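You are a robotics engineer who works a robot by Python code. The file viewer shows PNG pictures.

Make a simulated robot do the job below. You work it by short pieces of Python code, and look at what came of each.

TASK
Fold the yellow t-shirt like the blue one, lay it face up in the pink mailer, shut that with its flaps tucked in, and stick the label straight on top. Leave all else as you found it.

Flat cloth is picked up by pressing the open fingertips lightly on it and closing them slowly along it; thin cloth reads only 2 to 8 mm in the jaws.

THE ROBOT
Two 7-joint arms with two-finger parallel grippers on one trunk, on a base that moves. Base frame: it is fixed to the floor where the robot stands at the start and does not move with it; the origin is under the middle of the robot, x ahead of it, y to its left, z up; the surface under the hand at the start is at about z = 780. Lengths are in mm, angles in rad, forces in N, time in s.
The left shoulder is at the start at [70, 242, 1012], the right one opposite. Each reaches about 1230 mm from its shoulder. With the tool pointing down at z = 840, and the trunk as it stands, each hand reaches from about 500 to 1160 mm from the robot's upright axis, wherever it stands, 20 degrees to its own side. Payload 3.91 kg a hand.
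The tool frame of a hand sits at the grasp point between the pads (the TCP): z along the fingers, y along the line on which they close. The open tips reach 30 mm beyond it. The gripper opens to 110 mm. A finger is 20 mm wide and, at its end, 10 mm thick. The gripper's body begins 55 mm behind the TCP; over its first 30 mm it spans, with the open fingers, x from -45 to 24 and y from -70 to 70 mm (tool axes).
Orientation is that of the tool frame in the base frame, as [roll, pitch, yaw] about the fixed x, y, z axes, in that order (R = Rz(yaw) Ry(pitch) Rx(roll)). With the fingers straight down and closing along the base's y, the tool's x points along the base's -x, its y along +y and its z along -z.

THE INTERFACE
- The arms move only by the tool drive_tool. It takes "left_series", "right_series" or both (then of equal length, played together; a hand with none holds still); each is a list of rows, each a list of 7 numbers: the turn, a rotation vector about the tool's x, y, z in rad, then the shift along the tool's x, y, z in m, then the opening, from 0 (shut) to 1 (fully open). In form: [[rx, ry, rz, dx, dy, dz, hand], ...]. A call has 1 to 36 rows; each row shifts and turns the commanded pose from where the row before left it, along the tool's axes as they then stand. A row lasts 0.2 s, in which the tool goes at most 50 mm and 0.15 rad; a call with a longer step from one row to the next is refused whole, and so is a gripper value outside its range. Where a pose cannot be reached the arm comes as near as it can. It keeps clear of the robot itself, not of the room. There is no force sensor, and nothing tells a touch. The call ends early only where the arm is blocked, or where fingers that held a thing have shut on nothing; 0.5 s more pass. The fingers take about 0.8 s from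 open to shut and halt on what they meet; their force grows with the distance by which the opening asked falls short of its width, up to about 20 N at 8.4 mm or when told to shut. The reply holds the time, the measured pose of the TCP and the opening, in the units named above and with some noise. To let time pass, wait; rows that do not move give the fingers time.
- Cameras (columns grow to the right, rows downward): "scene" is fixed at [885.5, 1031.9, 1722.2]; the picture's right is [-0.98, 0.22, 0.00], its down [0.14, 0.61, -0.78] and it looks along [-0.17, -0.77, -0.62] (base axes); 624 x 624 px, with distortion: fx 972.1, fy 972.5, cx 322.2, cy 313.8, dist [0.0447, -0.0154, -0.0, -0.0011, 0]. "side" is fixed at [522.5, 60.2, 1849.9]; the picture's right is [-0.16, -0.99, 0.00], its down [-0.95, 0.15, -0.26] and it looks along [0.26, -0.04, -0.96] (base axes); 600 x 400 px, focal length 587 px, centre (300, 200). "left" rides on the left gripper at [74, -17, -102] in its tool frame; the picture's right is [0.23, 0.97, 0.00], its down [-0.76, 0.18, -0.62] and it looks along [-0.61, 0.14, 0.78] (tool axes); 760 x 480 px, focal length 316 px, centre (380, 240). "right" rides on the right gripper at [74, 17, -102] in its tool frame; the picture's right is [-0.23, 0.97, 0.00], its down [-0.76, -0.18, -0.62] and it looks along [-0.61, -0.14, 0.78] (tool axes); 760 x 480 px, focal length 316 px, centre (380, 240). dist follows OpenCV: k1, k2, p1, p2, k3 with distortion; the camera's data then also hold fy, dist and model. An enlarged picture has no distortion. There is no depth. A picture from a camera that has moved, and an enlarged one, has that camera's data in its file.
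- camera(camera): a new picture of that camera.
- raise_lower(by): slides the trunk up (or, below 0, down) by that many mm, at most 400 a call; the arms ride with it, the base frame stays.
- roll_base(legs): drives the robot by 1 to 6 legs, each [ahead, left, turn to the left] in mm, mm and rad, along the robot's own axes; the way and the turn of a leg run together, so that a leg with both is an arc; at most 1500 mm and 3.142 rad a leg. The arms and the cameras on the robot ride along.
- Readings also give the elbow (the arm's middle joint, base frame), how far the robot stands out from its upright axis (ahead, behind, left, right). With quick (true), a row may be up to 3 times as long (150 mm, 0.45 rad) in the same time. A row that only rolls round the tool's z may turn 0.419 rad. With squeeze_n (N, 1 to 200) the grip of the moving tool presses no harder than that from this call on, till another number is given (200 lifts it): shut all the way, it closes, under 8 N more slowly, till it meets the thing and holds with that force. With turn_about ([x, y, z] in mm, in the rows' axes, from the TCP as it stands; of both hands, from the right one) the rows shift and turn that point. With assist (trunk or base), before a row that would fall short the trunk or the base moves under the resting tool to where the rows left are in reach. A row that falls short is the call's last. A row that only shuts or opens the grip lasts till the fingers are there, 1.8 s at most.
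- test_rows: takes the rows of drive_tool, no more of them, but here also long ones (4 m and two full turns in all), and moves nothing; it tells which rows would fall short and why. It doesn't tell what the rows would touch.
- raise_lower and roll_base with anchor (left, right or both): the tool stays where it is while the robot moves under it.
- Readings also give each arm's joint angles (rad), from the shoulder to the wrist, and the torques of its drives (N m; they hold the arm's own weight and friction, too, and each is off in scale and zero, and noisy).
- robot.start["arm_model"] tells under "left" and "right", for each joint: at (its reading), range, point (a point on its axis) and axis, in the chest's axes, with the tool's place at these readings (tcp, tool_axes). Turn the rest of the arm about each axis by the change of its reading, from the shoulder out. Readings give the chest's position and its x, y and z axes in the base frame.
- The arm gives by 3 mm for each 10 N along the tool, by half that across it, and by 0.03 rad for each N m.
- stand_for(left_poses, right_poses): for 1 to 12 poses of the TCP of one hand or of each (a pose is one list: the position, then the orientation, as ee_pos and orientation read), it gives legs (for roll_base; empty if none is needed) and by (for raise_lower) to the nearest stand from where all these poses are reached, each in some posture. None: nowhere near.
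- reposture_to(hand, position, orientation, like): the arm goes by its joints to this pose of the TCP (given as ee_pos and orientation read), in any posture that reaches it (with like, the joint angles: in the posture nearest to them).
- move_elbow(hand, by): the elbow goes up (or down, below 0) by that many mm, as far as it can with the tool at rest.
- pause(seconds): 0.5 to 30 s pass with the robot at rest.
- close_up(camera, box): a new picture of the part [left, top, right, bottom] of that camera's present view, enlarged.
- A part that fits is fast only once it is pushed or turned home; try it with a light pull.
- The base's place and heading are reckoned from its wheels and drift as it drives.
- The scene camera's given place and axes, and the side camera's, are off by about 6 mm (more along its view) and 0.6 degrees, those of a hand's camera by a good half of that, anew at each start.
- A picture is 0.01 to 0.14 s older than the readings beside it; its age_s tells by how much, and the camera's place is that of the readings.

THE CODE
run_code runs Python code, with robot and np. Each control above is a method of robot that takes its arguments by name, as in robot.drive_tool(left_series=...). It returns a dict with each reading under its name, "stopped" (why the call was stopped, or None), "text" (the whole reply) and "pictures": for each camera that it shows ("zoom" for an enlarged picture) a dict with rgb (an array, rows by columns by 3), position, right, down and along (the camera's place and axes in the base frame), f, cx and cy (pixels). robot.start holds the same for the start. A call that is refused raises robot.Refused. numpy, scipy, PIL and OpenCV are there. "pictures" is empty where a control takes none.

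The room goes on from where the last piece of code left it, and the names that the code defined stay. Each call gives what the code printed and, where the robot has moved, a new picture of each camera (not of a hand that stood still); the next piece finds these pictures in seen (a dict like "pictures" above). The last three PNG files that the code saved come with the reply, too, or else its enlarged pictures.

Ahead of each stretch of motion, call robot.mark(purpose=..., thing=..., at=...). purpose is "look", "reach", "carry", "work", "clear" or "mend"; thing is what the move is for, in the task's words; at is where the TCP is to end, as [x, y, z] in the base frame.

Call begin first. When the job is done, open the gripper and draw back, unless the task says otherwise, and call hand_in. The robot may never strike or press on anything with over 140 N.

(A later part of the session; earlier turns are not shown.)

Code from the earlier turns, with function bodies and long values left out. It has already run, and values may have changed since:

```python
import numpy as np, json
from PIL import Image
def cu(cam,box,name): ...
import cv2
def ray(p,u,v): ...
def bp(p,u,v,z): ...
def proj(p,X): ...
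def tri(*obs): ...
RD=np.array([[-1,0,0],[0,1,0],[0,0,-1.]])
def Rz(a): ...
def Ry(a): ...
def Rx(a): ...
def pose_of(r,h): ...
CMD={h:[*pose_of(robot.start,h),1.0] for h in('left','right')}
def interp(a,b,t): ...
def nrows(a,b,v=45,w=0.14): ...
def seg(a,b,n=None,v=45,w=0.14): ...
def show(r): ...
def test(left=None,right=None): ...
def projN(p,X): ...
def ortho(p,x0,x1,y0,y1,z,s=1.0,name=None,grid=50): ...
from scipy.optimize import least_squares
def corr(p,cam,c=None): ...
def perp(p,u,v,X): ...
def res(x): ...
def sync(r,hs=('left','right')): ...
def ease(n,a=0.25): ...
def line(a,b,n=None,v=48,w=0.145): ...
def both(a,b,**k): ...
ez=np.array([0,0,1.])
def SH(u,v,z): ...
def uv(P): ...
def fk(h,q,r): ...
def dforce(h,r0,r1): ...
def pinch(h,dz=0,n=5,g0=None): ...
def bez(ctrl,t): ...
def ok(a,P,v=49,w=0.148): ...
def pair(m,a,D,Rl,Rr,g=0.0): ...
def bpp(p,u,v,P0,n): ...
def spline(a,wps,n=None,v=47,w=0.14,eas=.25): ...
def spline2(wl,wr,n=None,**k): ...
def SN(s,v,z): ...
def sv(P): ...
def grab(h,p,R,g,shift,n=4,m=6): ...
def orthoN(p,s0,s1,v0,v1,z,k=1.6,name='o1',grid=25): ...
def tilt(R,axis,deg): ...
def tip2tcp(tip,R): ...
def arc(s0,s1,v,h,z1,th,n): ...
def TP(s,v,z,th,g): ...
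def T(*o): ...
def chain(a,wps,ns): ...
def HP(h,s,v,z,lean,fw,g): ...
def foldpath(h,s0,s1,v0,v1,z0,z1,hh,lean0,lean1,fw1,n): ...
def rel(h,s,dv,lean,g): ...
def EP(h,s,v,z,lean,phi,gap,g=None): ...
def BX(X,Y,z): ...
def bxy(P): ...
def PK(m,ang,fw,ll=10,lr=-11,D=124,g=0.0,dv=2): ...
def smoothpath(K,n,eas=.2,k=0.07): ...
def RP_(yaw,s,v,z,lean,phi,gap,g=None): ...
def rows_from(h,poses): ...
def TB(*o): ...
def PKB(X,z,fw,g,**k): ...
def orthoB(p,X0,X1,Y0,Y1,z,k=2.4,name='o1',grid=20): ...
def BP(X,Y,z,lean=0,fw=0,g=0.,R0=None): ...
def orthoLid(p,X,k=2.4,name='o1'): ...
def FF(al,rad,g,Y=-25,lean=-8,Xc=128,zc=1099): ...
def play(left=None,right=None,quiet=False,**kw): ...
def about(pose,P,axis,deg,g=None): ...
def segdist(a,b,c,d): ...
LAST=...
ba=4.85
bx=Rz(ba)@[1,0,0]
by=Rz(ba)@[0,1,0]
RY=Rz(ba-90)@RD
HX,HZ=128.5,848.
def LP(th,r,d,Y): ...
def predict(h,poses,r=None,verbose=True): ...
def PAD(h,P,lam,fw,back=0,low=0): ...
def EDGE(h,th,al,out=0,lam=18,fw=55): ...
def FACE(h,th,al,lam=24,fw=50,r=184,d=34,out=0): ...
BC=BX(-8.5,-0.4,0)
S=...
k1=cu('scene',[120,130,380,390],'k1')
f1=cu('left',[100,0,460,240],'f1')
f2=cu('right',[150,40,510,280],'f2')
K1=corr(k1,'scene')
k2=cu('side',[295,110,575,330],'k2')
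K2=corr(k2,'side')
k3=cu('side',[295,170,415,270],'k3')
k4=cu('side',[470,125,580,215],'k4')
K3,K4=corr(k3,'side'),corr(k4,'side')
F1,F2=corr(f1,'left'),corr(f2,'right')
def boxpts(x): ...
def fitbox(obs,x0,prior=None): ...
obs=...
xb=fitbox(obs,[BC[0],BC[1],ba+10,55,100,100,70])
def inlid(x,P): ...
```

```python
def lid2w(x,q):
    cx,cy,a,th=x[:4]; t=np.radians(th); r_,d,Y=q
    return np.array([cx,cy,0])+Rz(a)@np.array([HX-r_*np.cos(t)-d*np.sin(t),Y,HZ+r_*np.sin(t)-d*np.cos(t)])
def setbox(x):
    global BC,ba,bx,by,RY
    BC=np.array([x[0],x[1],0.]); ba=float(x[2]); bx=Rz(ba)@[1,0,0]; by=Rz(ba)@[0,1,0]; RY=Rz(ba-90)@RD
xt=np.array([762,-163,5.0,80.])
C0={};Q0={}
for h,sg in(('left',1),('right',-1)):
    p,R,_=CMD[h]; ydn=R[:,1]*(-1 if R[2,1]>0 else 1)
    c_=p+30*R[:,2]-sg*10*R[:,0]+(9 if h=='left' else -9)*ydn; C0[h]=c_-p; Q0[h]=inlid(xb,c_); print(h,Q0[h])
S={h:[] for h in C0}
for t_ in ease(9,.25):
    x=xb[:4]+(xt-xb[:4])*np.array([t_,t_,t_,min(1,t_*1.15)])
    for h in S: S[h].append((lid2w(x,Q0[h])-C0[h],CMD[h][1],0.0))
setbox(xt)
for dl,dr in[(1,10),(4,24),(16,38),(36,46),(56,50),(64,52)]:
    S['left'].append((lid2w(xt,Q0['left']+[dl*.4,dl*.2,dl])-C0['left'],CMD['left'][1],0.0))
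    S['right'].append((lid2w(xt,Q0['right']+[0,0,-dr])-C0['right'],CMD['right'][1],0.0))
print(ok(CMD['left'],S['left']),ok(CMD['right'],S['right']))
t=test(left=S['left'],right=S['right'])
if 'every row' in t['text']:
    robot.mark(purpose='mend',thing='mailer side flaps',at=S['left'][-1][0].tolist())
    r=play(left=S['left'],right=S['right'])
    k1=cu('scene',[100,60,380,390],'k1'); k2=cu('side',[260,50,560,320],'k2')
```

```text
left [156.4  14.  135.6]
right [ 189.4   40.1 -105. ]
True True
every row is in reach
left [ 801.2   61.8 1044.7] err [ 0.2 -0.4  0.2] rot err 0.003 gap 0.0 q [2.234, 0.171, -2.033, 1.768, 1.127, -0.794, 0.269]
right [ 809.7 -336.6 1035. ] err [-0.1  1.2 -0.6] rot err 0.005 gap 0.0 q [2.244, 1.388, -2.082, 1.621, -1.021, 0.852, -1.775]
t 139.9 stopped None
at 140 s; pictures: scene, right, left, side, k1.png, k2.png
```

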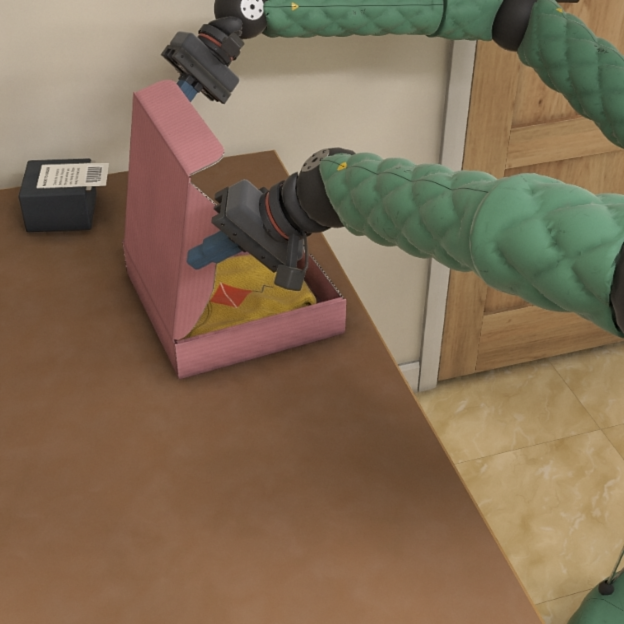

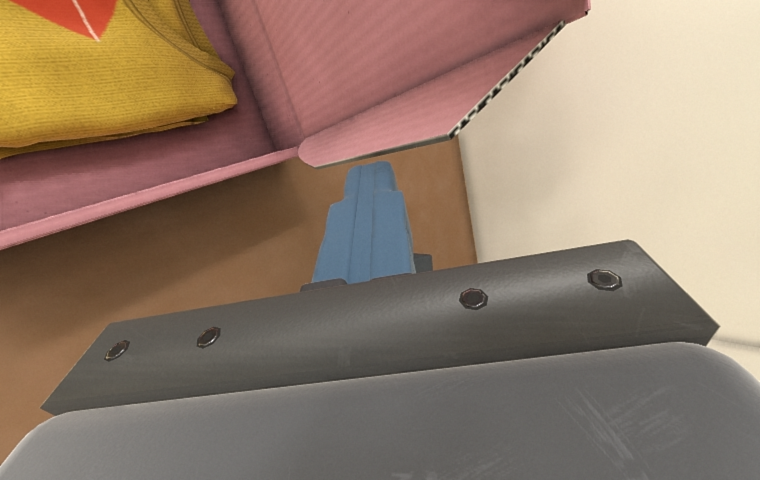

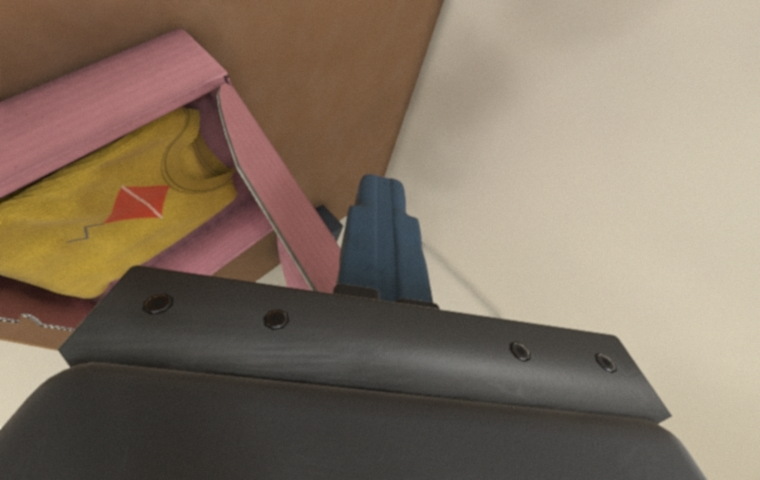

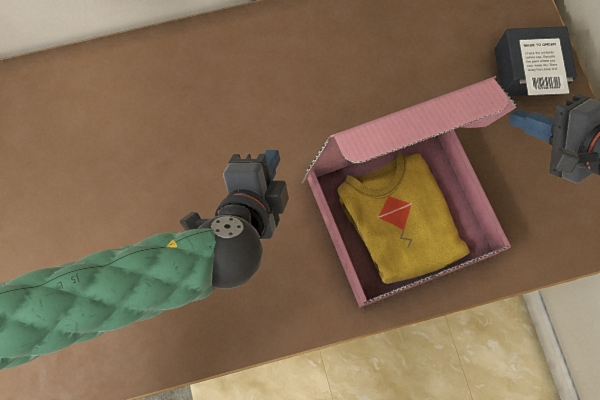

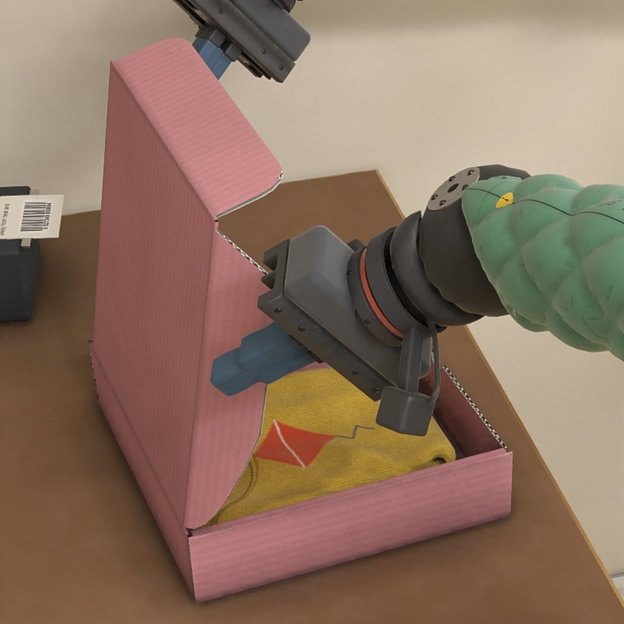

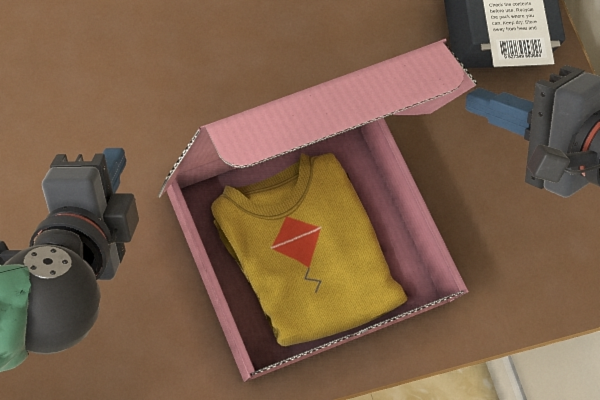

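```python
K1,K2=corr(k1,'scene'),corr(k2,'side'); Lc,Rc=corr(seen['left'],'left'),corr(seen['right'],'right')
obs=[('BL',K2,165,181),('BR',K2,385,117),('FR',K2,468,292),('lidL',K2,204,126),('lidR',K2,446,40),('lidL',K1,217,219),('lidR',K1,110,62),('BL',K1,189,535),('BR',K1,91,341),('FL',K1,513,452),('BLb',K1,197,601),
     ('tipL',K2,161,196),('tipR',K2,476,84),('tipR',Rc,452,136),('kneeR',Rc,316,167),('kneeL',Lc,237,166),('kneeL',K1,260,434),('BL',Lc,228,75),('lidR',Rc,589,11)]
xb=fitbox(obs,[762,-163,8,80,45,62,70])
setbox(xb)
for h,sg in(('left',1),('right',-1)):
    p,R=pose_of(LAST,h); T_=p+30*R[:,2]-sg*10*R[:,0]
    print(h,'tip edge r,d,Y',inlid(xb,T_),'20 back',inlid(xb,T_-20*R[:,2]))
```

```text
fit [753.1, -170.9, 11.5, 80.4, 33.2, 61.1, 70.0] [('BL', 5.5), ('BR', 22.4), ('FR', 1.5), ('lidL', 4.1), ('lidR', 0.4), ('lidL', 0.5), ('lidR', 2.2), ('BL', 2.1), ('BR', 3.0), ('FL', 1.2), ('BLb', 3.3), ('tipL', 16.5), ('tipR', 1.7), ('tipR', 0.4), ('kneeR', 0.1), ('kneeL', 3.5), ('kneeL', 2.2), ('BL', 2.7), ('lidR', 2.3)]
left tip edge r,d,Y [182.4 -10.9 195.2] 20 back [196.1  -0.1 204.9]
right tip edge r,d,Y [ 184.    56.2 -154.4] 20 back [ 198.    68.9 -161. ]
at 140 s; pictures: none, as the robot has not moved
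```

```python
k3=cu('side',[285,120,375,200],'k3'); K3=corr(k3,'side')
def draw(p,x,name):
    im=np.ascontiguousarray(p['rgb']).copy()
    for n,P in boxpts(x).items():
        u,v=proj(p,P)
        if abs(u)<3000 and abs(v)<3000: cv2.circle(im,(int(round(u)),int(round(v))),3,(0,255,255),1); cv2.putText(im,n,(int(u)+4,int(v)-4),0,.35,(255,255,0),1)
    Image.fromarray(im).save(name+'.png')
draw(K3,xb,'o1'); f1=cu('left',[150,20,400,300],'f1'); draw(corr(f1,'left'),xb,'o2')
```

```text
at 140 s; pictures: o1.png, f1.png, o2.png
```

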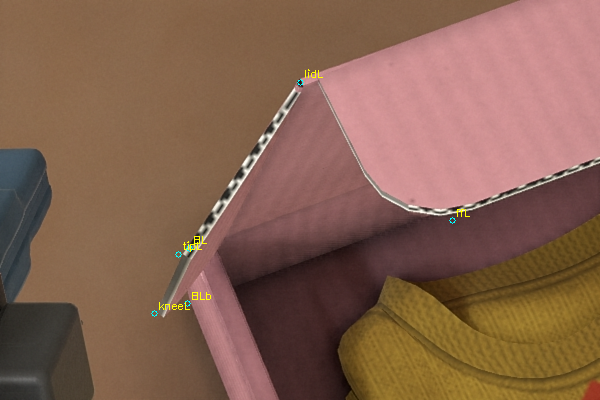

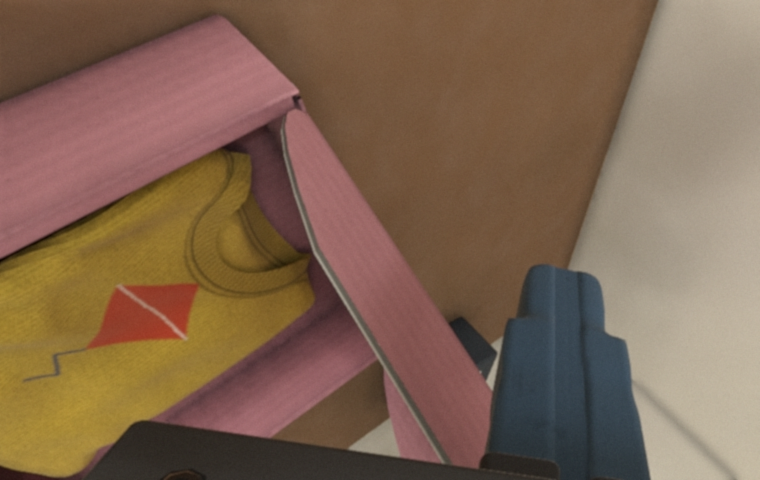

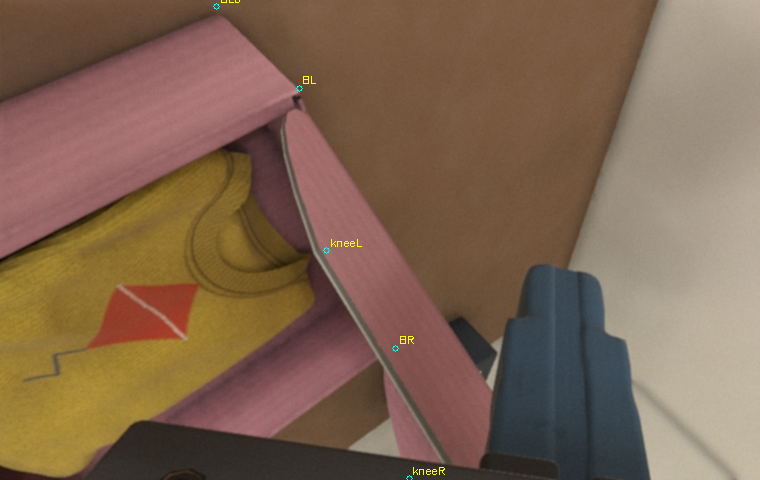

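```python
def EDG(th,al,out=0,lam=12,fw=62,back=19):
    a=np.radians(al); return PAD('left',LP(th,188,54.7*np.sin(a),125.5+54.7*np.cos(a)+1.5*np.sin(a)+out),lam,fw,back=back,low=10)
def TIPF(h,th,al,w=37,out=0,lam=24,fw=58,r=184):
    sg=1 if h=='left' else -1; a=np.radians(al)
    # the tip's edge spans +-8 mm in depth; its nearest corner touches
    return PAD(h,LP(th,r,w*np.sin(a),sg*(126.3+1.5/np.sin(a)+w*np.cos(a)+7.5*abs(1/np.tan(a))+out)),lam,fw)
sync(LAST)
al=spline(CMD['left'],[EDG(80.4,36,out=22),EDG(80.4,36,out=3)],n=5)
ar=spline(CMD['right'],[TIPF('right',80.4,61,out=8),TIPF('right',80.4,61,out=2)],n=len(al))
sl=[EDG(80,38,-.5),EDG(80,46,-1),EDG(79.5,55,-1),EDG(79,64,-1),EDG(78.5,73,-1),TIPF('left',78,83,w=36,lam=15,fw=61,r=182),TIPF('left',77,92,w=36,lam=18,fw=60,r=182),TIPF('left',76,99,w=36,lam=20,fw=59,r=182),TIPF('left',75,103,w=36,lam=22,fw=58,r=182)]
sr=[TIPF('right',th,a_) for th,a_ in[(80,62),(80,67),(79.5,72),(79,77),(78.5,82),(78,88),(77,94),(76,99),(75,103)]]
for nm,s in(('L',al+sl),('R',ar+sr)): print(nm,np.array([inlid([BC[0],BC[1],ba,80],p[0]+30*p[1][:,2]) for p in s]).round(0).tolist())
print(ok(CMD['left'],al+sl),ok(CMD['right'],ar+sr))
t=test(left=al+sl,right=ar+sr)
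if 'every row' in t['text']:
    robot.mark(purpose='work',thing='mailer side flaps',at=sl[-1][0].tolist())
    r=play(left=al+sl,right=ar+sr)
    k1=cu('scene',[100,60,380,390],'k1'); k2=cu('side',[260,50,560,320],'k2')
```

```text
L [[180.0, -12.0, 203.0], [181.0, -6.0, 201.0], [182.0, 1.0, 198.0], [183.0, 7.0, 194.0], [183.0, 8.0, 179.0], [183.0, 11.0, 175.0], [183.0, 17.0, 169.0], [183.0, 24.0, 163.0], [182.0, 30.0, 156.0], [182.0, 35.0, 148.0], [179.0, 40.0, 143.0], [178.0, 43.0, 136.0], [177.0, 46.0, 133.0], [176.0, 48.0, 131.0]]
R [[181.0, 49.0, -164.0], [181.0, 43.0, -165.0], [181.0, 36.0, -166.0], [182.0, 30.0, -166.0], [181.0, 28.0, -161.0], [181.0, 30.0, -158.0], [181.0, 31.0, -155.0], [181.0, 34.0, -151.0], [181.0, 36.0, -147.0], [180.0, 38.0, -143.0], [180.0, 40.0, -138.0], [179.0, 43.0, -135.0], [178.0, 46.0, -132.0], [177.0, 49.0, -130.0]]
True True
every row is in reach
left [ 751.3  -25.9 1027.3] err [ 0.   0.5 -0.2] rot err 0.009 gap 0.0 q [2.26, -0.047, -2.026, 1.744, 1.019, -1.045, 0.536]
right [ 807.7 -306.7 1029.5] err [ 0.3 -1.3  0.7] rot err 0.003 gap 0.0 q [2.201, 1.403, -2.068, 1.669, -0.894, 0.744, -1.988]
t 143.0 stopped None
at 143 s; pictures: scene, right, left, side, k1.png, k2.png
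```

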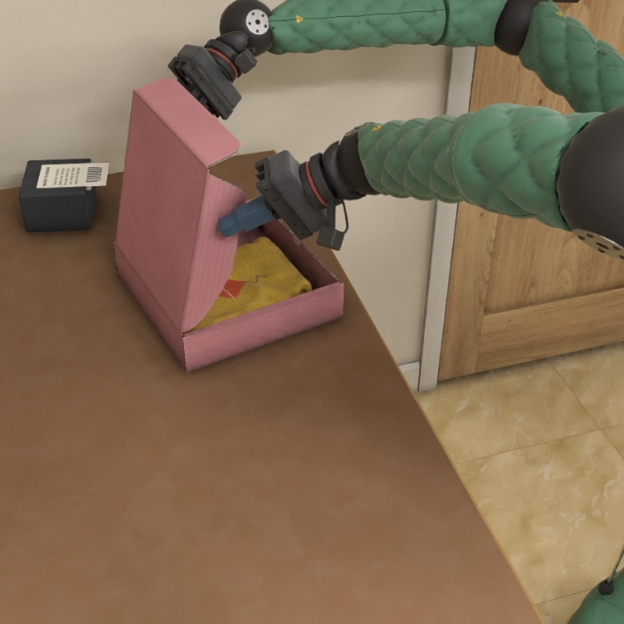

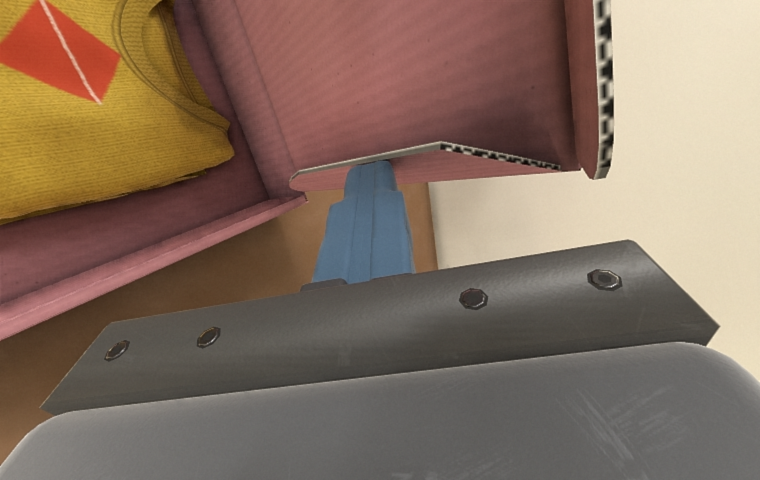

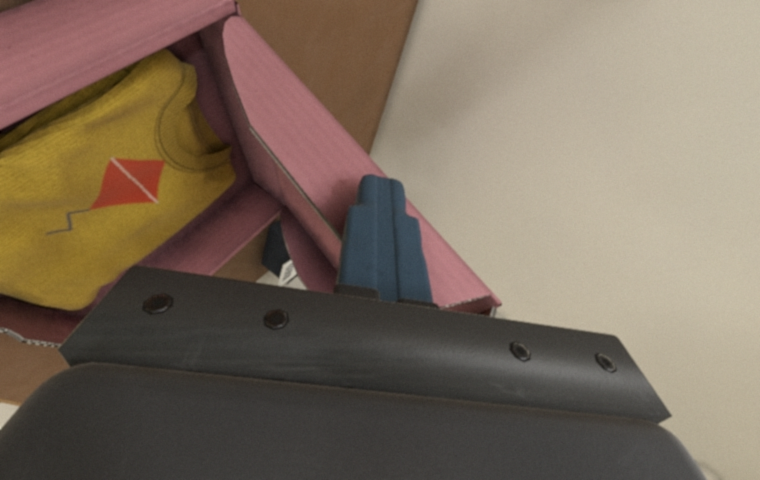

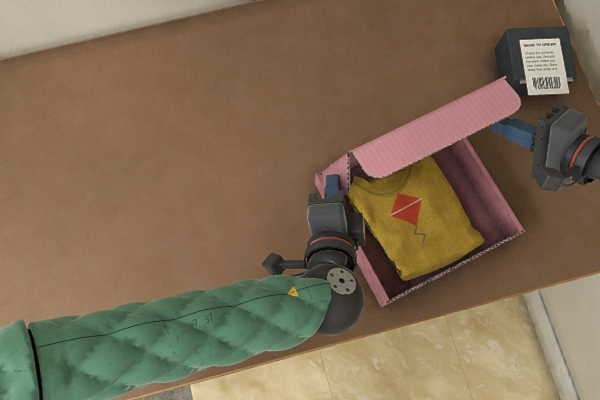

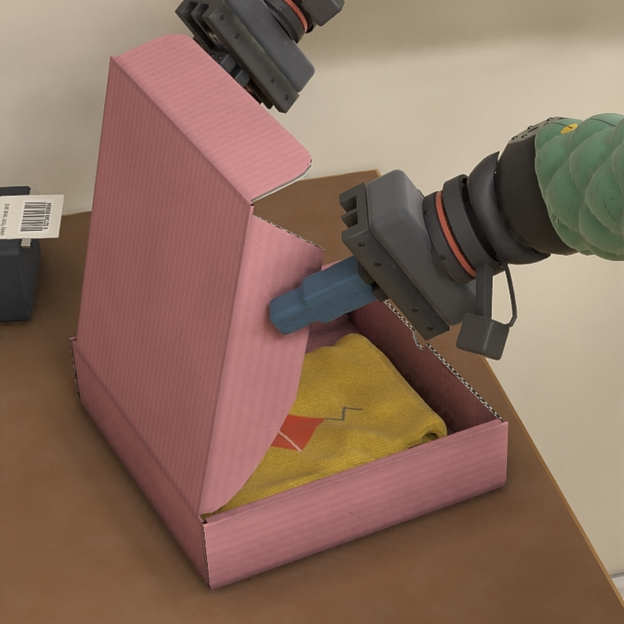

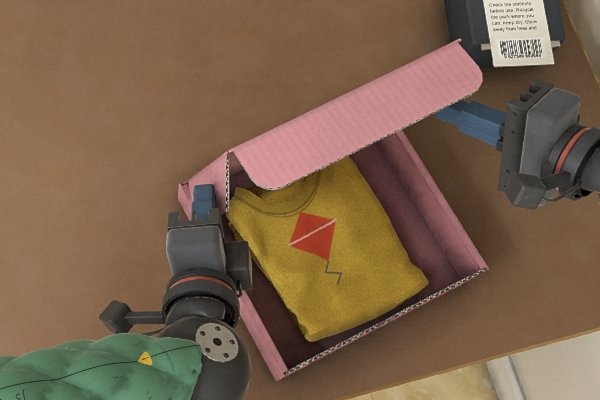

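```python
K1,K2=corr(k1,'scene'),corr(k2,'side'); Lc,Rc=corr(seen['left'],'left'),corr(seen['right'],'right')
obs=[('BL',K2,178,184),('FR',K2,490,267),('lidL',K2,229,151),('lidR',K2,460,39),('lidL',K1,251,204),('lidR',K1,110,58),('BL',K1,203,522),('BR',K1,72,339),('FL',K1,508,423),('BLb',K1,211,589),
     ('tipL',K1,322,248),('tipR',Rc,441,144),('kneeR',Rc,297,173),('kneeL',Lc,250,128),('kneeL',K1,299,392),('BL',Lc,239,2),('lidR',Rc,575,171),('lidL',Lc,498,305)]
xb=fitbox(obs,[762,-185,18,76,70,125,70])
def contacts(x):
    for h,sg in(('left',1),('right',-1)):
        p,R=pose_of(LAST,h); T_=p+30*R[:,2]-sg*10*R[:,0]; ydn=R[:,1]*(-1 if R[2,1]>0 else 1)
        print(h,'lower',inlid(x,T_+9*ydn),'upper',inlid(x,T_-9*ydn),'lower 20 back',inlid(x,T_+10*ydn-20*R[:,2]))
contacts(xb); draw(K1,xb,'o1'); draw(K2,xb,'o2')
```

```text
fit [759.7, -193.9, 17.6, 76.2, 68.2, 115.4, 70.0] [('BL', 1.9), ('FR', 1.6), ('lidL', 0.4), ('lidR', 0.9), ('lidL', 1.0), ('lidR', 2.3), ('BL', 1.5), ('BR', 3.5), ('FL', 2.6), ('BLb', 1.8), ('tipL', 2.0), ('tipR', 0.6), ('kneeR', 1.8), ('kneeL', 2.6), ('kneeL', 1.7), ('BL', 4.5), ('lidR', 3.3), ('lidL', 2.6)]
left lower [171.5  32.2 140.8] upper [184.1  19.4 139.8] lower 20 back [183.9  45.1 149.8]
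right lower [ 180.6   58.2 -102.5] upper [ 193.1   45.4 -103.5] lower 20 back [ 193.1   72.4 -108.9]
at 143 s; pictures: o1.png, o2.png
```

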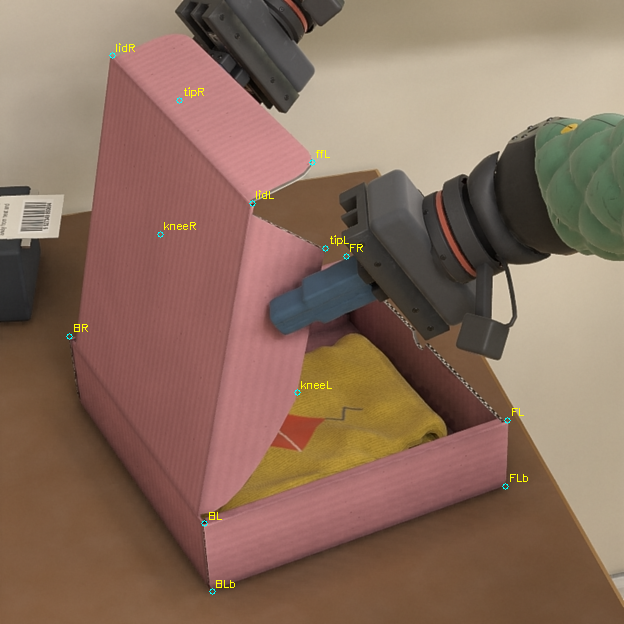

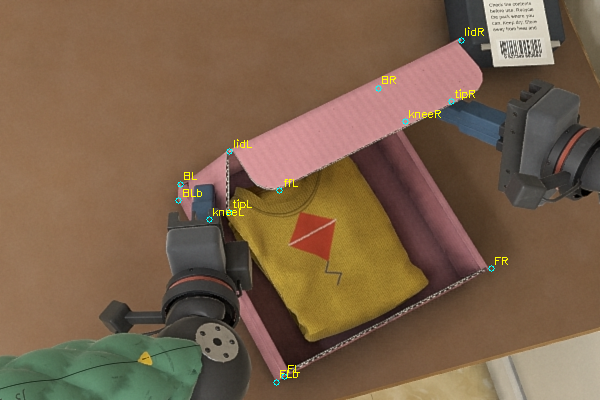

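```python
setbox(xb); sync(LAST)
def EDG2(h,th,al,out=0,lam=6,fw=68,back=15,r=188):
    sg=1 if h=='left' else -1; a=np.radians(al)
    return PAD(h,LP(th,r,54.7*np.sin(a),sg*(126.3+54.7*np.cos(a)+1.5*np.sin(a)+out)),lam,fw,back=back,low=10)
pl,pr=tuple(CMD['left']),tuple(CMD['right'])
l=[(pl[0]+by*d,pl[1],0.) for d in(2,6,12,20)]; rr=[(pr[0]-by*d,pr[1],0.) for d in(7,21,41,56)]
l+=line(l[-1],EDG2('left',77,44,out=16),n=4); rr+=line(rr[-1],EDG2('right',77,63,out=16),n=4)
n=max(len(l),len(rr))
for h,s in(('left',l),('right',rr)): predict(h,s+[EDG2(h,76,84),TIPF(h,74,100,lam=22,fw=60),TIPF(h,45,100,lam=22,fw=52),TIPF(h,19,100,lam=22,fw=45)])
t=test(left=l+[l[-1]]*(n-len(l)),right=rr+[rr[-1]]*(n-len(rr)))
if 'every row' in t['text']:
    robot.mark(purpose='mend',thing='mailer side flaps',at=l[-1][0].tolist())
    r=play(left=l,right=rr)
    k1=cu('scene',[100,60,380,390],'k1'); k2=cu('side',[260,50,560,320],'k2')
```

```text
left min margins [0.62, 0.14, 0.48, 0.72, 1.67, 0.61, 2.23] min|q6| 1.04 elbow z min 1273 y min 345 end q [2.13, -0.19, -1.99, 1.79, 1.12, -1.15, 0.77] elbow [ 529.7  379.  1272.6] wrist [ 505.3  -49.6 1015.1]
right min margins [0.73, 1.04, 0.42, 0.78, 1.66, 1.08, 0.81] min|q6| 0.5 elbow z min 1014 y min -509 end q [2.14, 1.53, -2.14, 1.71, -0.95, 0.93, -2.07] elbow [ 136.8 -508.5 1013.8] wrist [ 634.8 -458.3 1015. ]
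every row is in reach
left [ 738.8    3.3 1036.9] err [-0.4 -0.1 -0.2] rot err 0.010 gap 0.0 q [2.346, -0.169, -2.091, 1.712, 1.162, -1.374, 0.606]
right [ 842.3 -356.  1033.9] err [ 0.1  0.5 -0.8] rot err 0.003 gap 0.0 q [2.196, 1.407, -2.093, 1.642, -1.073, 0.506, -1.962]
t 145.7 stopped None
at 146 s; pictures: scene, right, left, side, k1.png, k2.png
```

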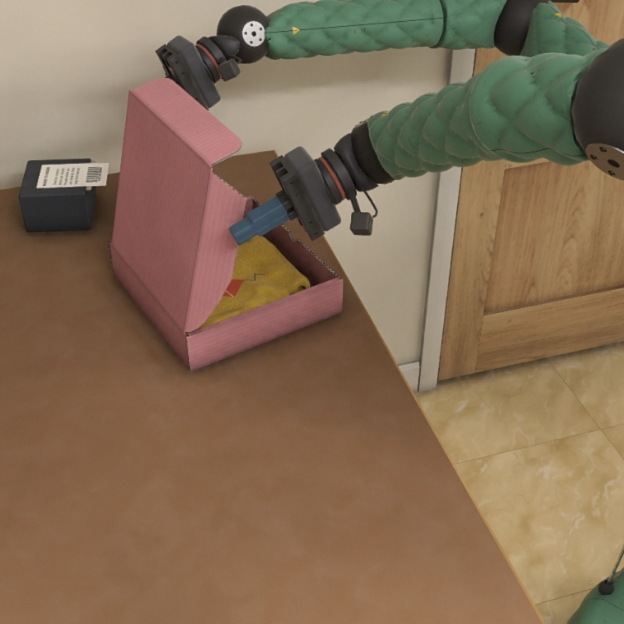

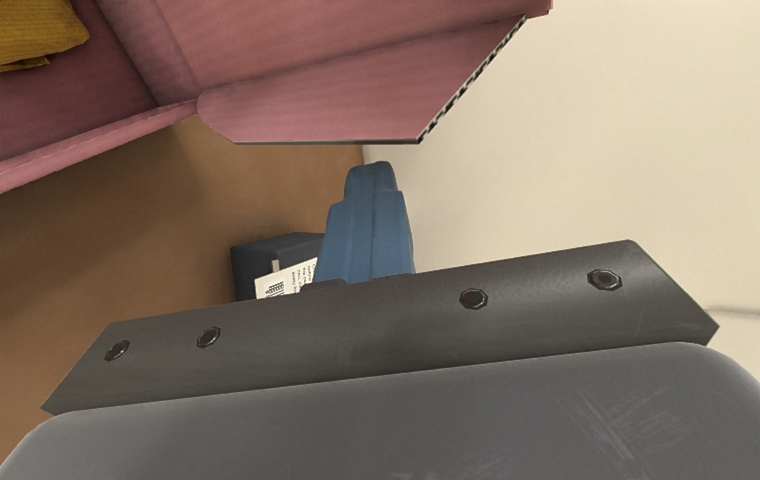

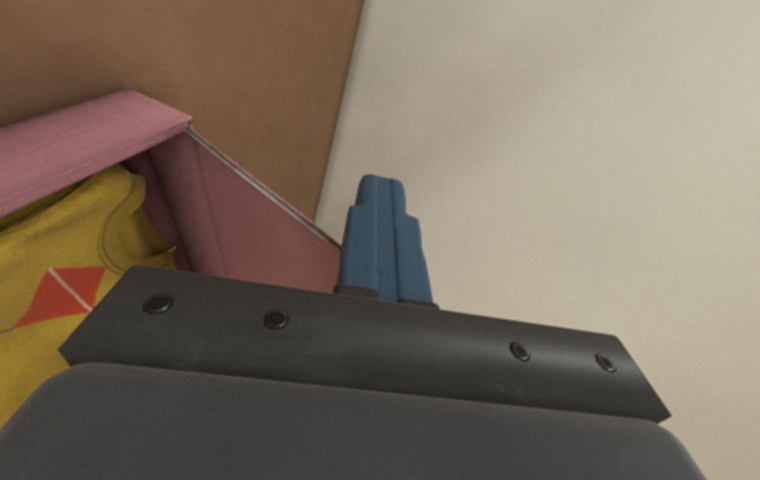

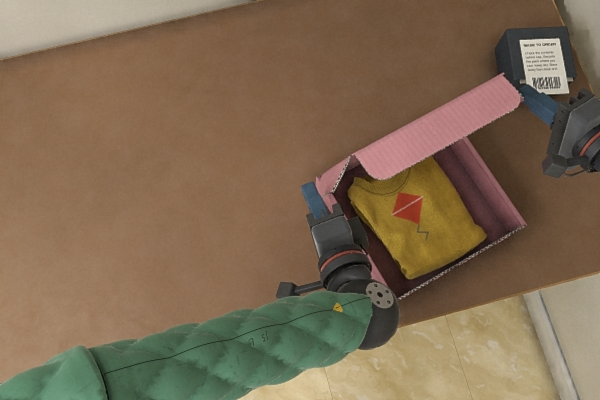

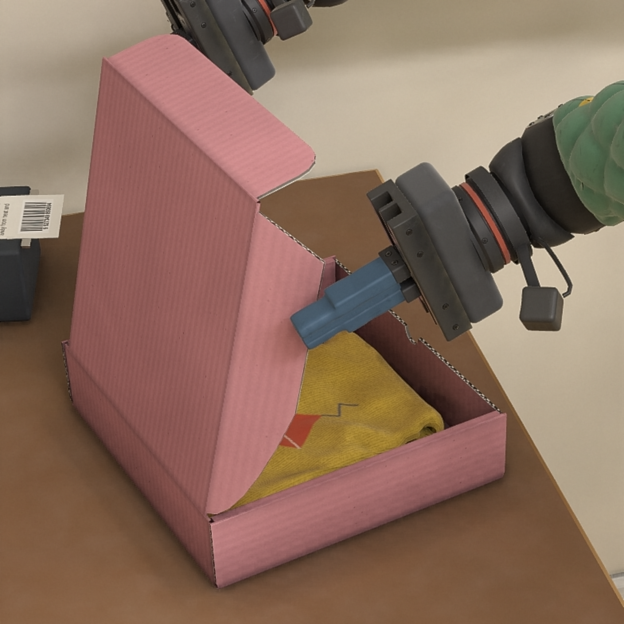

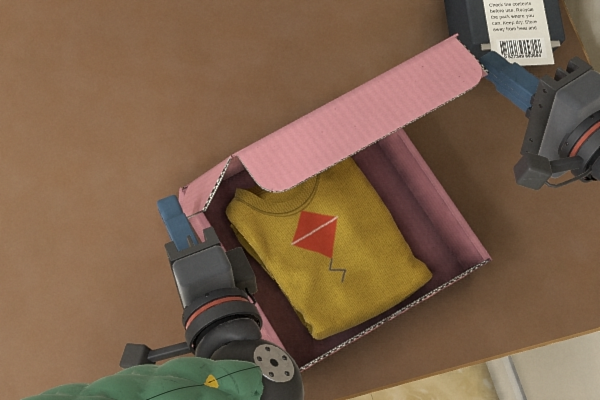

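```python
K1,K2=corr(k1,'scene'),corr(k2,'side'); Lc,Rc=corr(seen['left'],'left'),corr(seen['right'],'right')
obs=[('BL',K2,179,189),('FR',K2,492,258),('lidL',K2,232,154),('lidR',K2,457,34),('lidL',K1,257,202),('lidR',K1,103,58),('BL',K1,210,521),('BR',K1,63,343),('FL',K1,506,414),('BLb',K1,219,587),
     ('tipL',K1,323,260),('tipL',K2,204,211),('tipR',Rc,419,141),('kneeR',Rc,236,143),('kneeL',K1,296,413),('BL',Lc,192,119),('lidR',Rc,551,13),('tipR',K2,486,72)]
xb=fitbox(obs,[762,-194,20,76,45,64,70]); contacts(xb); draw(K2,xb,'o2')
```

```text
fit [762.1, -196.8, 20.1, 76.2, 37.0, 63.1, 70.0] [('BL', 1.6), ('FR', 2.2), ('lidL', 0.9), ('lidR', 0.4), ('lidL', 0.8), ('lidR', 0.7), ('BL', 1.8), ('BR', 3.0), ('FL', 1.6), ('BLb', 2.9), ('tipL', 1.2), ('tipL', 0.8), ('tipR', 0.6), ('kneeR', 1.1), ('kneeL', 3.1), ('BL', 2.7), ('lidR', 2.3), ('tipR', 2.9)]
left lower [178.8  17.1 181.7] upper [193.4   6.4 181.4] lower 20 back [189.8  33.6 184.7]
right lower [ 182.    41.8 -164.9] upper [ 196.6   31.3 -165.2] lower 20 back [ 192.8   58.6 -166.3]
at 146 s; pictures: o2.png
```

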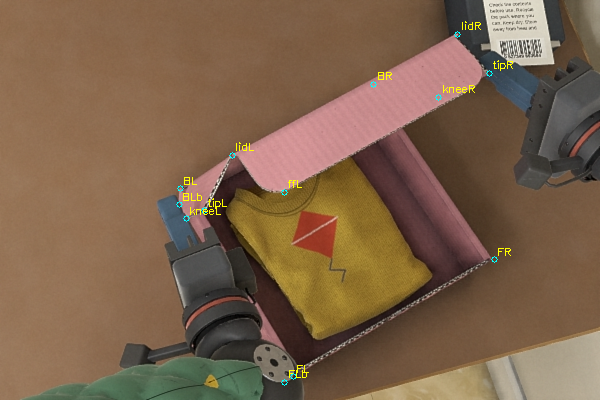

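```python
setbox(xb); sync(LAST)
th=76.2
l=line(CMD['left'],EDG2('left',th,37,out=3,back=14),n=3)+[EDG2('left',th,a_,back=14) for a_ in(38,45,52,60,68,76,81,85)]
rr=line(CMD['right'],EDG2('right',th,63,out=3,back=19),n=3)+[EDG2('right',th,a_,back=19) for a_ in(64,72,79,84,85,85,85,85)]
print(len(l),len(rr),ok(CMD['left'],l),ok(CMD['right'],rr))
t=test(left=l,right=rr)
if 'every row' in t['text']:
    robot.mark(purpose='work',thing='mailer side flaps',at=l[-1][0].tolist())
    r=play(left=l,right=rr)
    k1=cu('scene',[100,60,380,390],'k1'); k2=cu('side',[260,50,560,320],'k2')
```

```text
11 11 True True
every row is in reach
left [ 731.9  -53.9 1032.8] err [-0.1  0.4  0.4] rot err 0.005 gap 0.0 q [2.251, -0.243, -2.005, 1.585, 1.147, -1.51, 0.562]
right [ 836.4 -323.2 1031.2] err [ 1.2 -0.2  0.6] rot err 0.006 gap 0.0 q [2.19, 1.403, -2.086, 1.695, -1.101, 0.499, -1.932]
t 148.3 stopped None
at 148 s; pictures: scene, right, left, side, k1.png, k2.png
```

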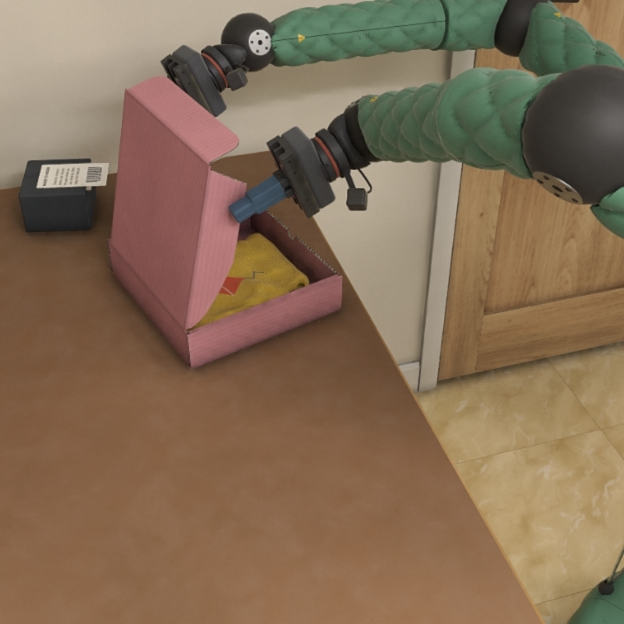

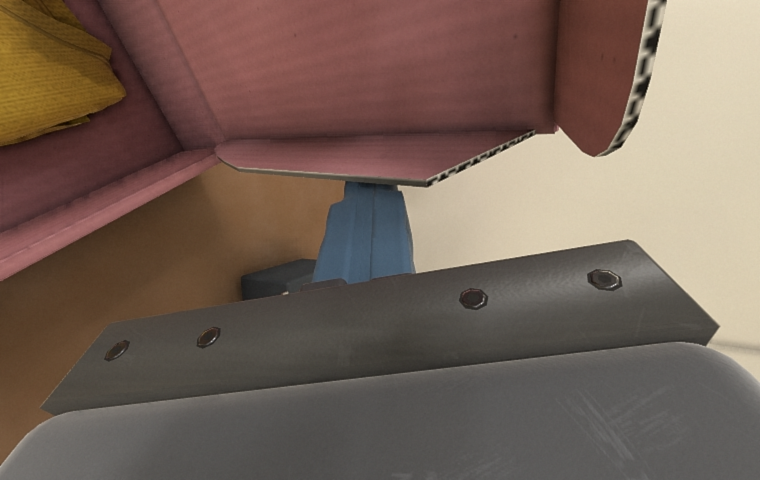

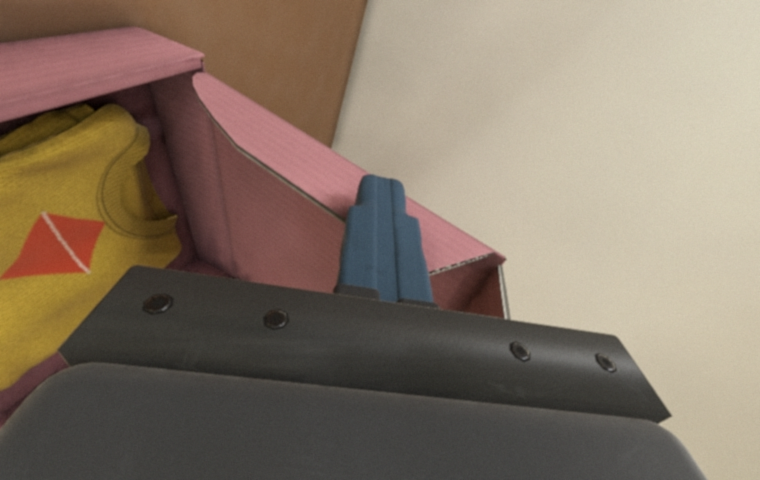

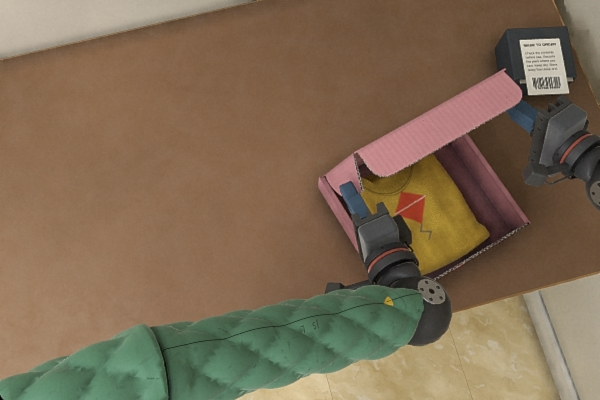

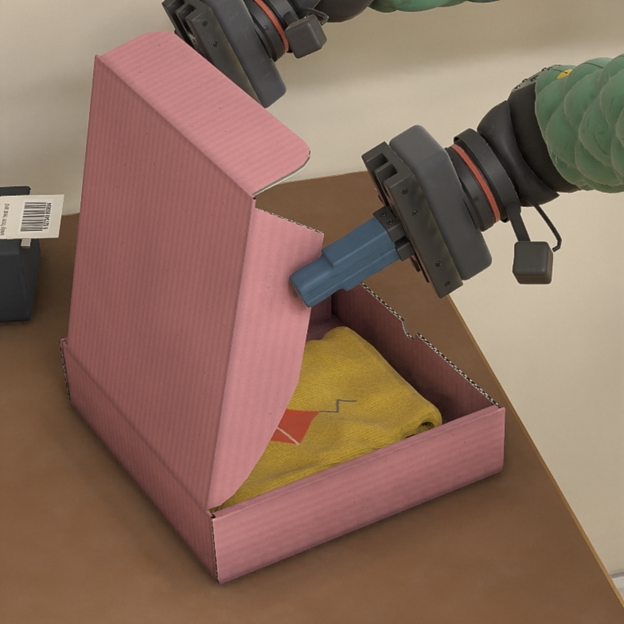

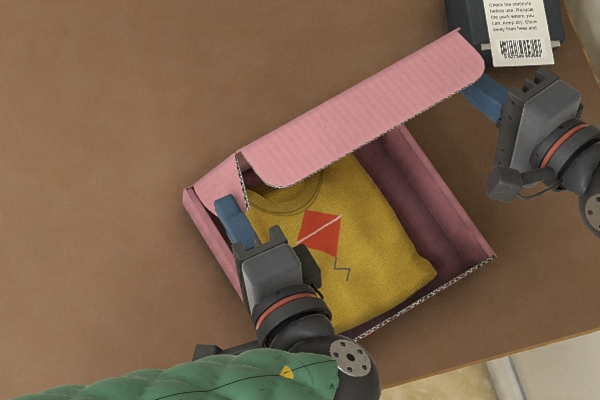

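```python
K1,K2=corr(k1,'scene'),corr(k2,'side'); Lc,Rc=corr(seen['left'],'left'),corr(seen['right'],'right')
obs=[('BL',K2,183,189),('FR',K2,497,254),('lidL',K2,237,151),('lidR',K2,459,28),('lidL',K1,254,195),('lidR',K1,96,55),('BL',K1,212,518),('BR',K1,60,339),('FL',K1,504,408),('BLb',K1,221,584),
     ('tipL',K1,322,232),('tipL',K2,246,208),('tipR',Rc,427,183),('kneeR',Rc,238,170),('kneeL',K1,297,386),('kneeL',Lc,238,149),('BL',Lc,204,55),('lidR',Rc,555,131),('lidL',Lc,505,261)]
xb=fitbox(obs,[762,-194,20,76,80,88,70]); contacts(xb)
```

```text
fit [762.9, -202.9, 20.8, 77.0, 77.6, 92.3, 70.0] [('BL', 1.7), ('FR', 2.9), ('lidL', 0.9), ('lidR', 0.8), ('lidL', 1.3), ('lidR', 0.4), ('BL', 0.5), ('BR', 1.6), ('FL', 1.7), ('BLb', 1.9), ('tipL', 1.2), ('tipL', 3.1), ('tipR', 0.1), ('kneeR', 1.2), ('kneeL', 6.3), ('kneeL', 2.7), ('BL', 1.9), ('lidR', 1.1), ('lidL', 1.4)]
left lower [179.8  41.8 136.9] upper [194.6  31.5 136.9] lower 20 back [190.4  58.7 139.2]
right lower [ 177.5   40.  -125.9] upper [ 192.2   29.6 -125.9] lower 20 back [ 188.2   56.9 -127.7]
at 148 s; pictures: none, as the robot has not moved
```

```python
sync(LAST)
def CP(h,x,q,lam,fw,roll,low):
    """pose whose inner tip corner (low mm under the middle) is at lid point q of box state x"""
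    sg=1 if h=='left' else -1; Q=Rz(x[2]-ba); R=Q@BP(0,0,0,sg*lam,fw)[1]
    ydn=R[:,1]*(-1 if R[2,1]>0 else 1); inn=-sg*R[:,0]
    if roll:
        ax=np.cross(ydn,inn); R=tilt(R,ax,roll); ydn=R[:,1]*(-1 if R[2,1]>0 else 1); inn=-sg*R[:,0]
    return (tip2tcp(lid2w(x,q)-10*inn-low*ydn,R),R,0.0)
x0=xb[:4].copy(); xt=np.array([756,-170,9.0,52.])
qL0=np.array([179.8,41.8,136.9]); qR0=np.array([192.2,29.6,-125.9])
qL1=np.array([179.8,42,121.0]); qR1=np.array([192.2,29.3,-123.4])
l=[];rr=[]
for t_ in ease(6,.25):
    lam=5.5+(15-5.5)*t_; fw=68-4*t_
    l.append(CP('left',x0,qL0+(qL1-qL0)*t_,lam,fw,10*t_,9)); rr.append(CP('right',x0,qR0+(qR1-qR0)*t_,lam+1,fw,0,-9))
for t_ in ease(10,.25):
    x=x0+(xt-x0)*t_; lam=15+10*min(1,2*t_); fw=64-11*t_
    l.append(CP('left',x,qL1,lam,fw,10,9)); rr.append(CP('right',x,qR1,lam,fw,0,-9))
print(l[0][0]-CMD['left'][0],rr[0][0]-CMD['right'][0],ok(CMD['left'],l),ok(CMD['right'],rr))
t=test(left=l,right=rr)
if 'every row' in t['text']:
    r=play(left=l,right=rr)
    k1=cu('scene',[100,90,380,390],'k1'); k2=cu('side',[270,90,570,320],'k2')
```

```text
[ 0.6 -1.4  0. ] [ 0.8 -0.6 -0.1] True True
every row is in reach
left [705.2 -33.4 982. ] err [ 0.2 -1.1 -1. ] rot err 0.003 gap 0.0 q [2.117, 0.012, -1.918, 1.838, 0.929, -1.089, 0.703]
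right [ 741.6 -318.2  987.8] err [-0.9  0.9 -0.2] rot err 0.008 gap 0.0 q [2.173, 1.538, -2.023, 1.794, -1.025, 0.817, -1.866]
t 152.1 stopped None
at 152 s; pictures: scene, right, left, side, k1.png, k2.png
```

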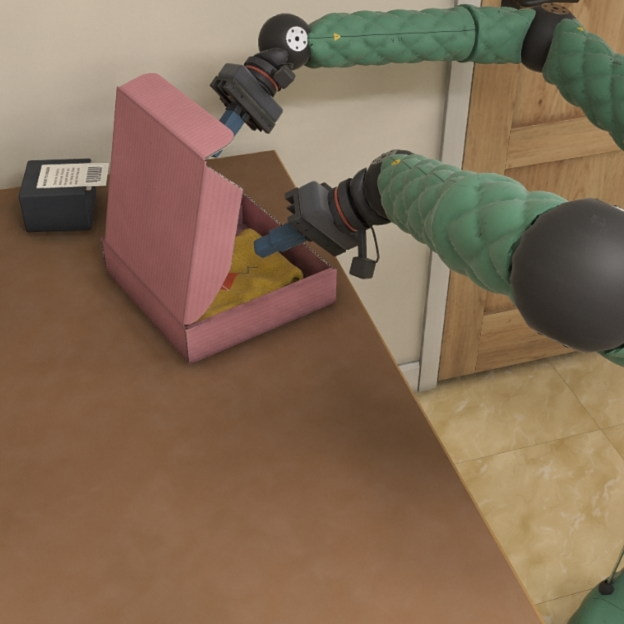

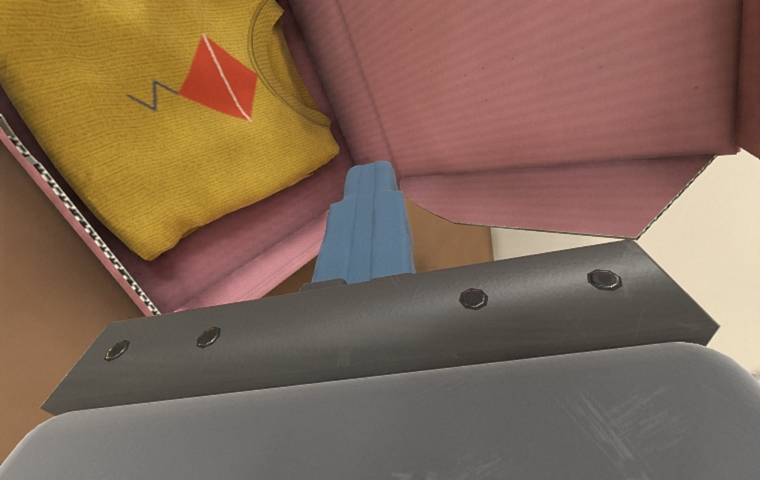

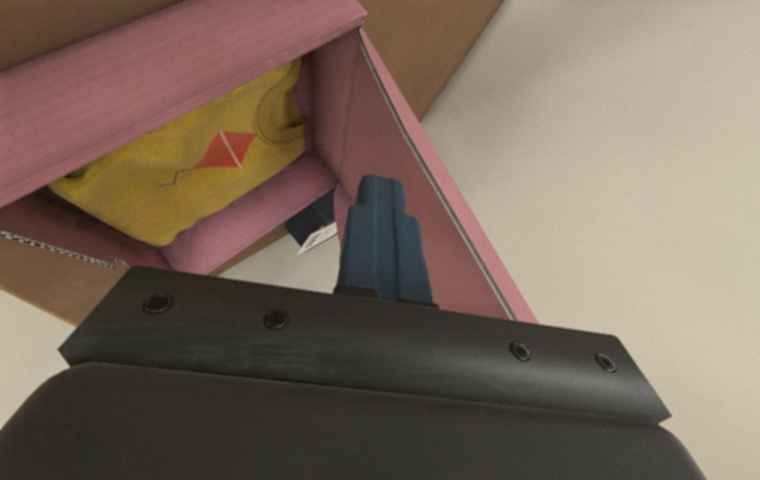

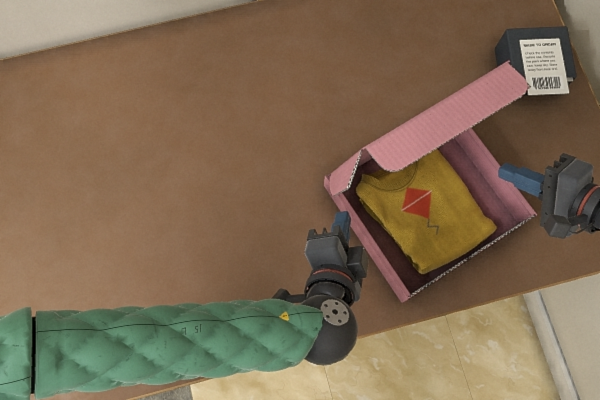

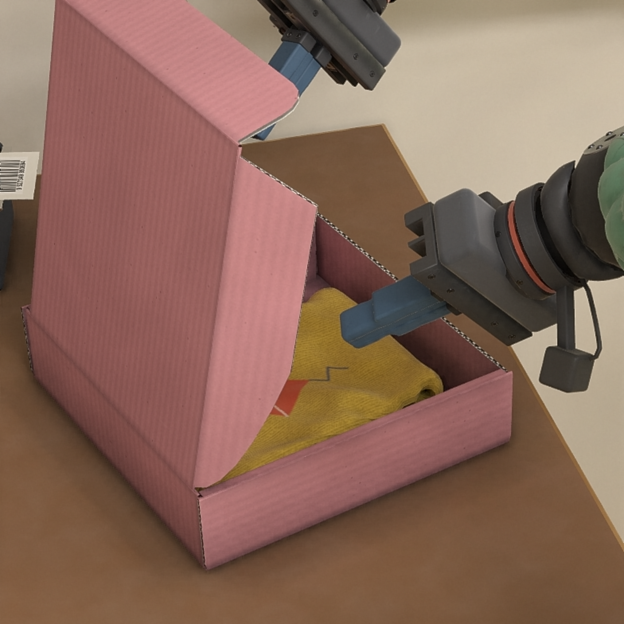

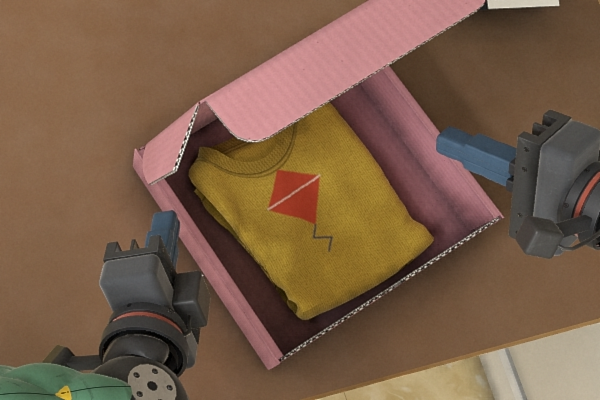

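```python
K1,K2=corr(k1,'scene'),corr(k2,'side'); Lc,Rc=corr(seen['left'],'left'),corr(seen['right'],'right'); Sc,Dc=corr(seen['scene'],'scene'),corr(seen['side'],'side')
obs=[('BL',K2,133,149),('FR',K2,504,216),('lidL',K2,200,102),('lidR',Dc,509,61),('lidL',K1,239,146),('lidR',Sc,117,87),('BL',K1,200,497),('BR',K1,22,307),('FL',K1,513,372),('BLb',K1,206,570),
     ('tipL',K1,316,206),('tipL',K2,174,173),('tipR',Rc,638,239),('kneeR',Rc,456,222),('kneeL',K1,291,372),('BL',Lc,365,14),('lidR',Rc,738,152)]
xb=fitbox(obs,[775,-215,24,79,52,63,70]); contacts(xb); setbox(xb); sync(LAST)
print(LAST['left_elbow'],LAST['right_elbow'],boxpts(xb)['BR'],boxpts(xb)['FR'])
```

```text
fit [769.6, -215.5, 22.6, 77.3, 41.0, 64.1, 70.0] [('BL', 1.8), ('FR', 1.1), ('lidL', 0.4), ('lidR', 0.5), ('lidL', 0.6), ('lidR', 0.8), ('BL', 1.0), ('BR', 1.6), ('FL', 1.3), ('BLb', 2.0), ('tipL', 0.7), ('tipL', 1.8), ('tipR', 0.9), ('kneeR', 0.8), ('kneeL', 2.8), ('BL', 4.0), ('lidR', 1.2)]
left lower [136.2  82.  167.3] upper [146.6  67.4 167.3] lower 20 back [148.9  92.3 178.9]
right lower [154.8 145.6 -65.9] upper [166.6 132.3 -68.4] lower 20 back [168.2 159.7 -70.6]
[537.0, 493.0, 1282.0] [123.0, -503.0, 1027.0] [ 943.5 -294.7  847. ] [ 704.  -394.6  847. ]
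at 152 s; pictures: none, as the robot has not moved
```

```python
f1=cu('scene',[165,295,225,355],'f1'); f2=cu('left',[300,0,420,76],'f2'); f3=cu('right',[330,140,470,230],'f3')
```

```text
at 152 s; pictures: f1.png, f2.png, f3.png
```

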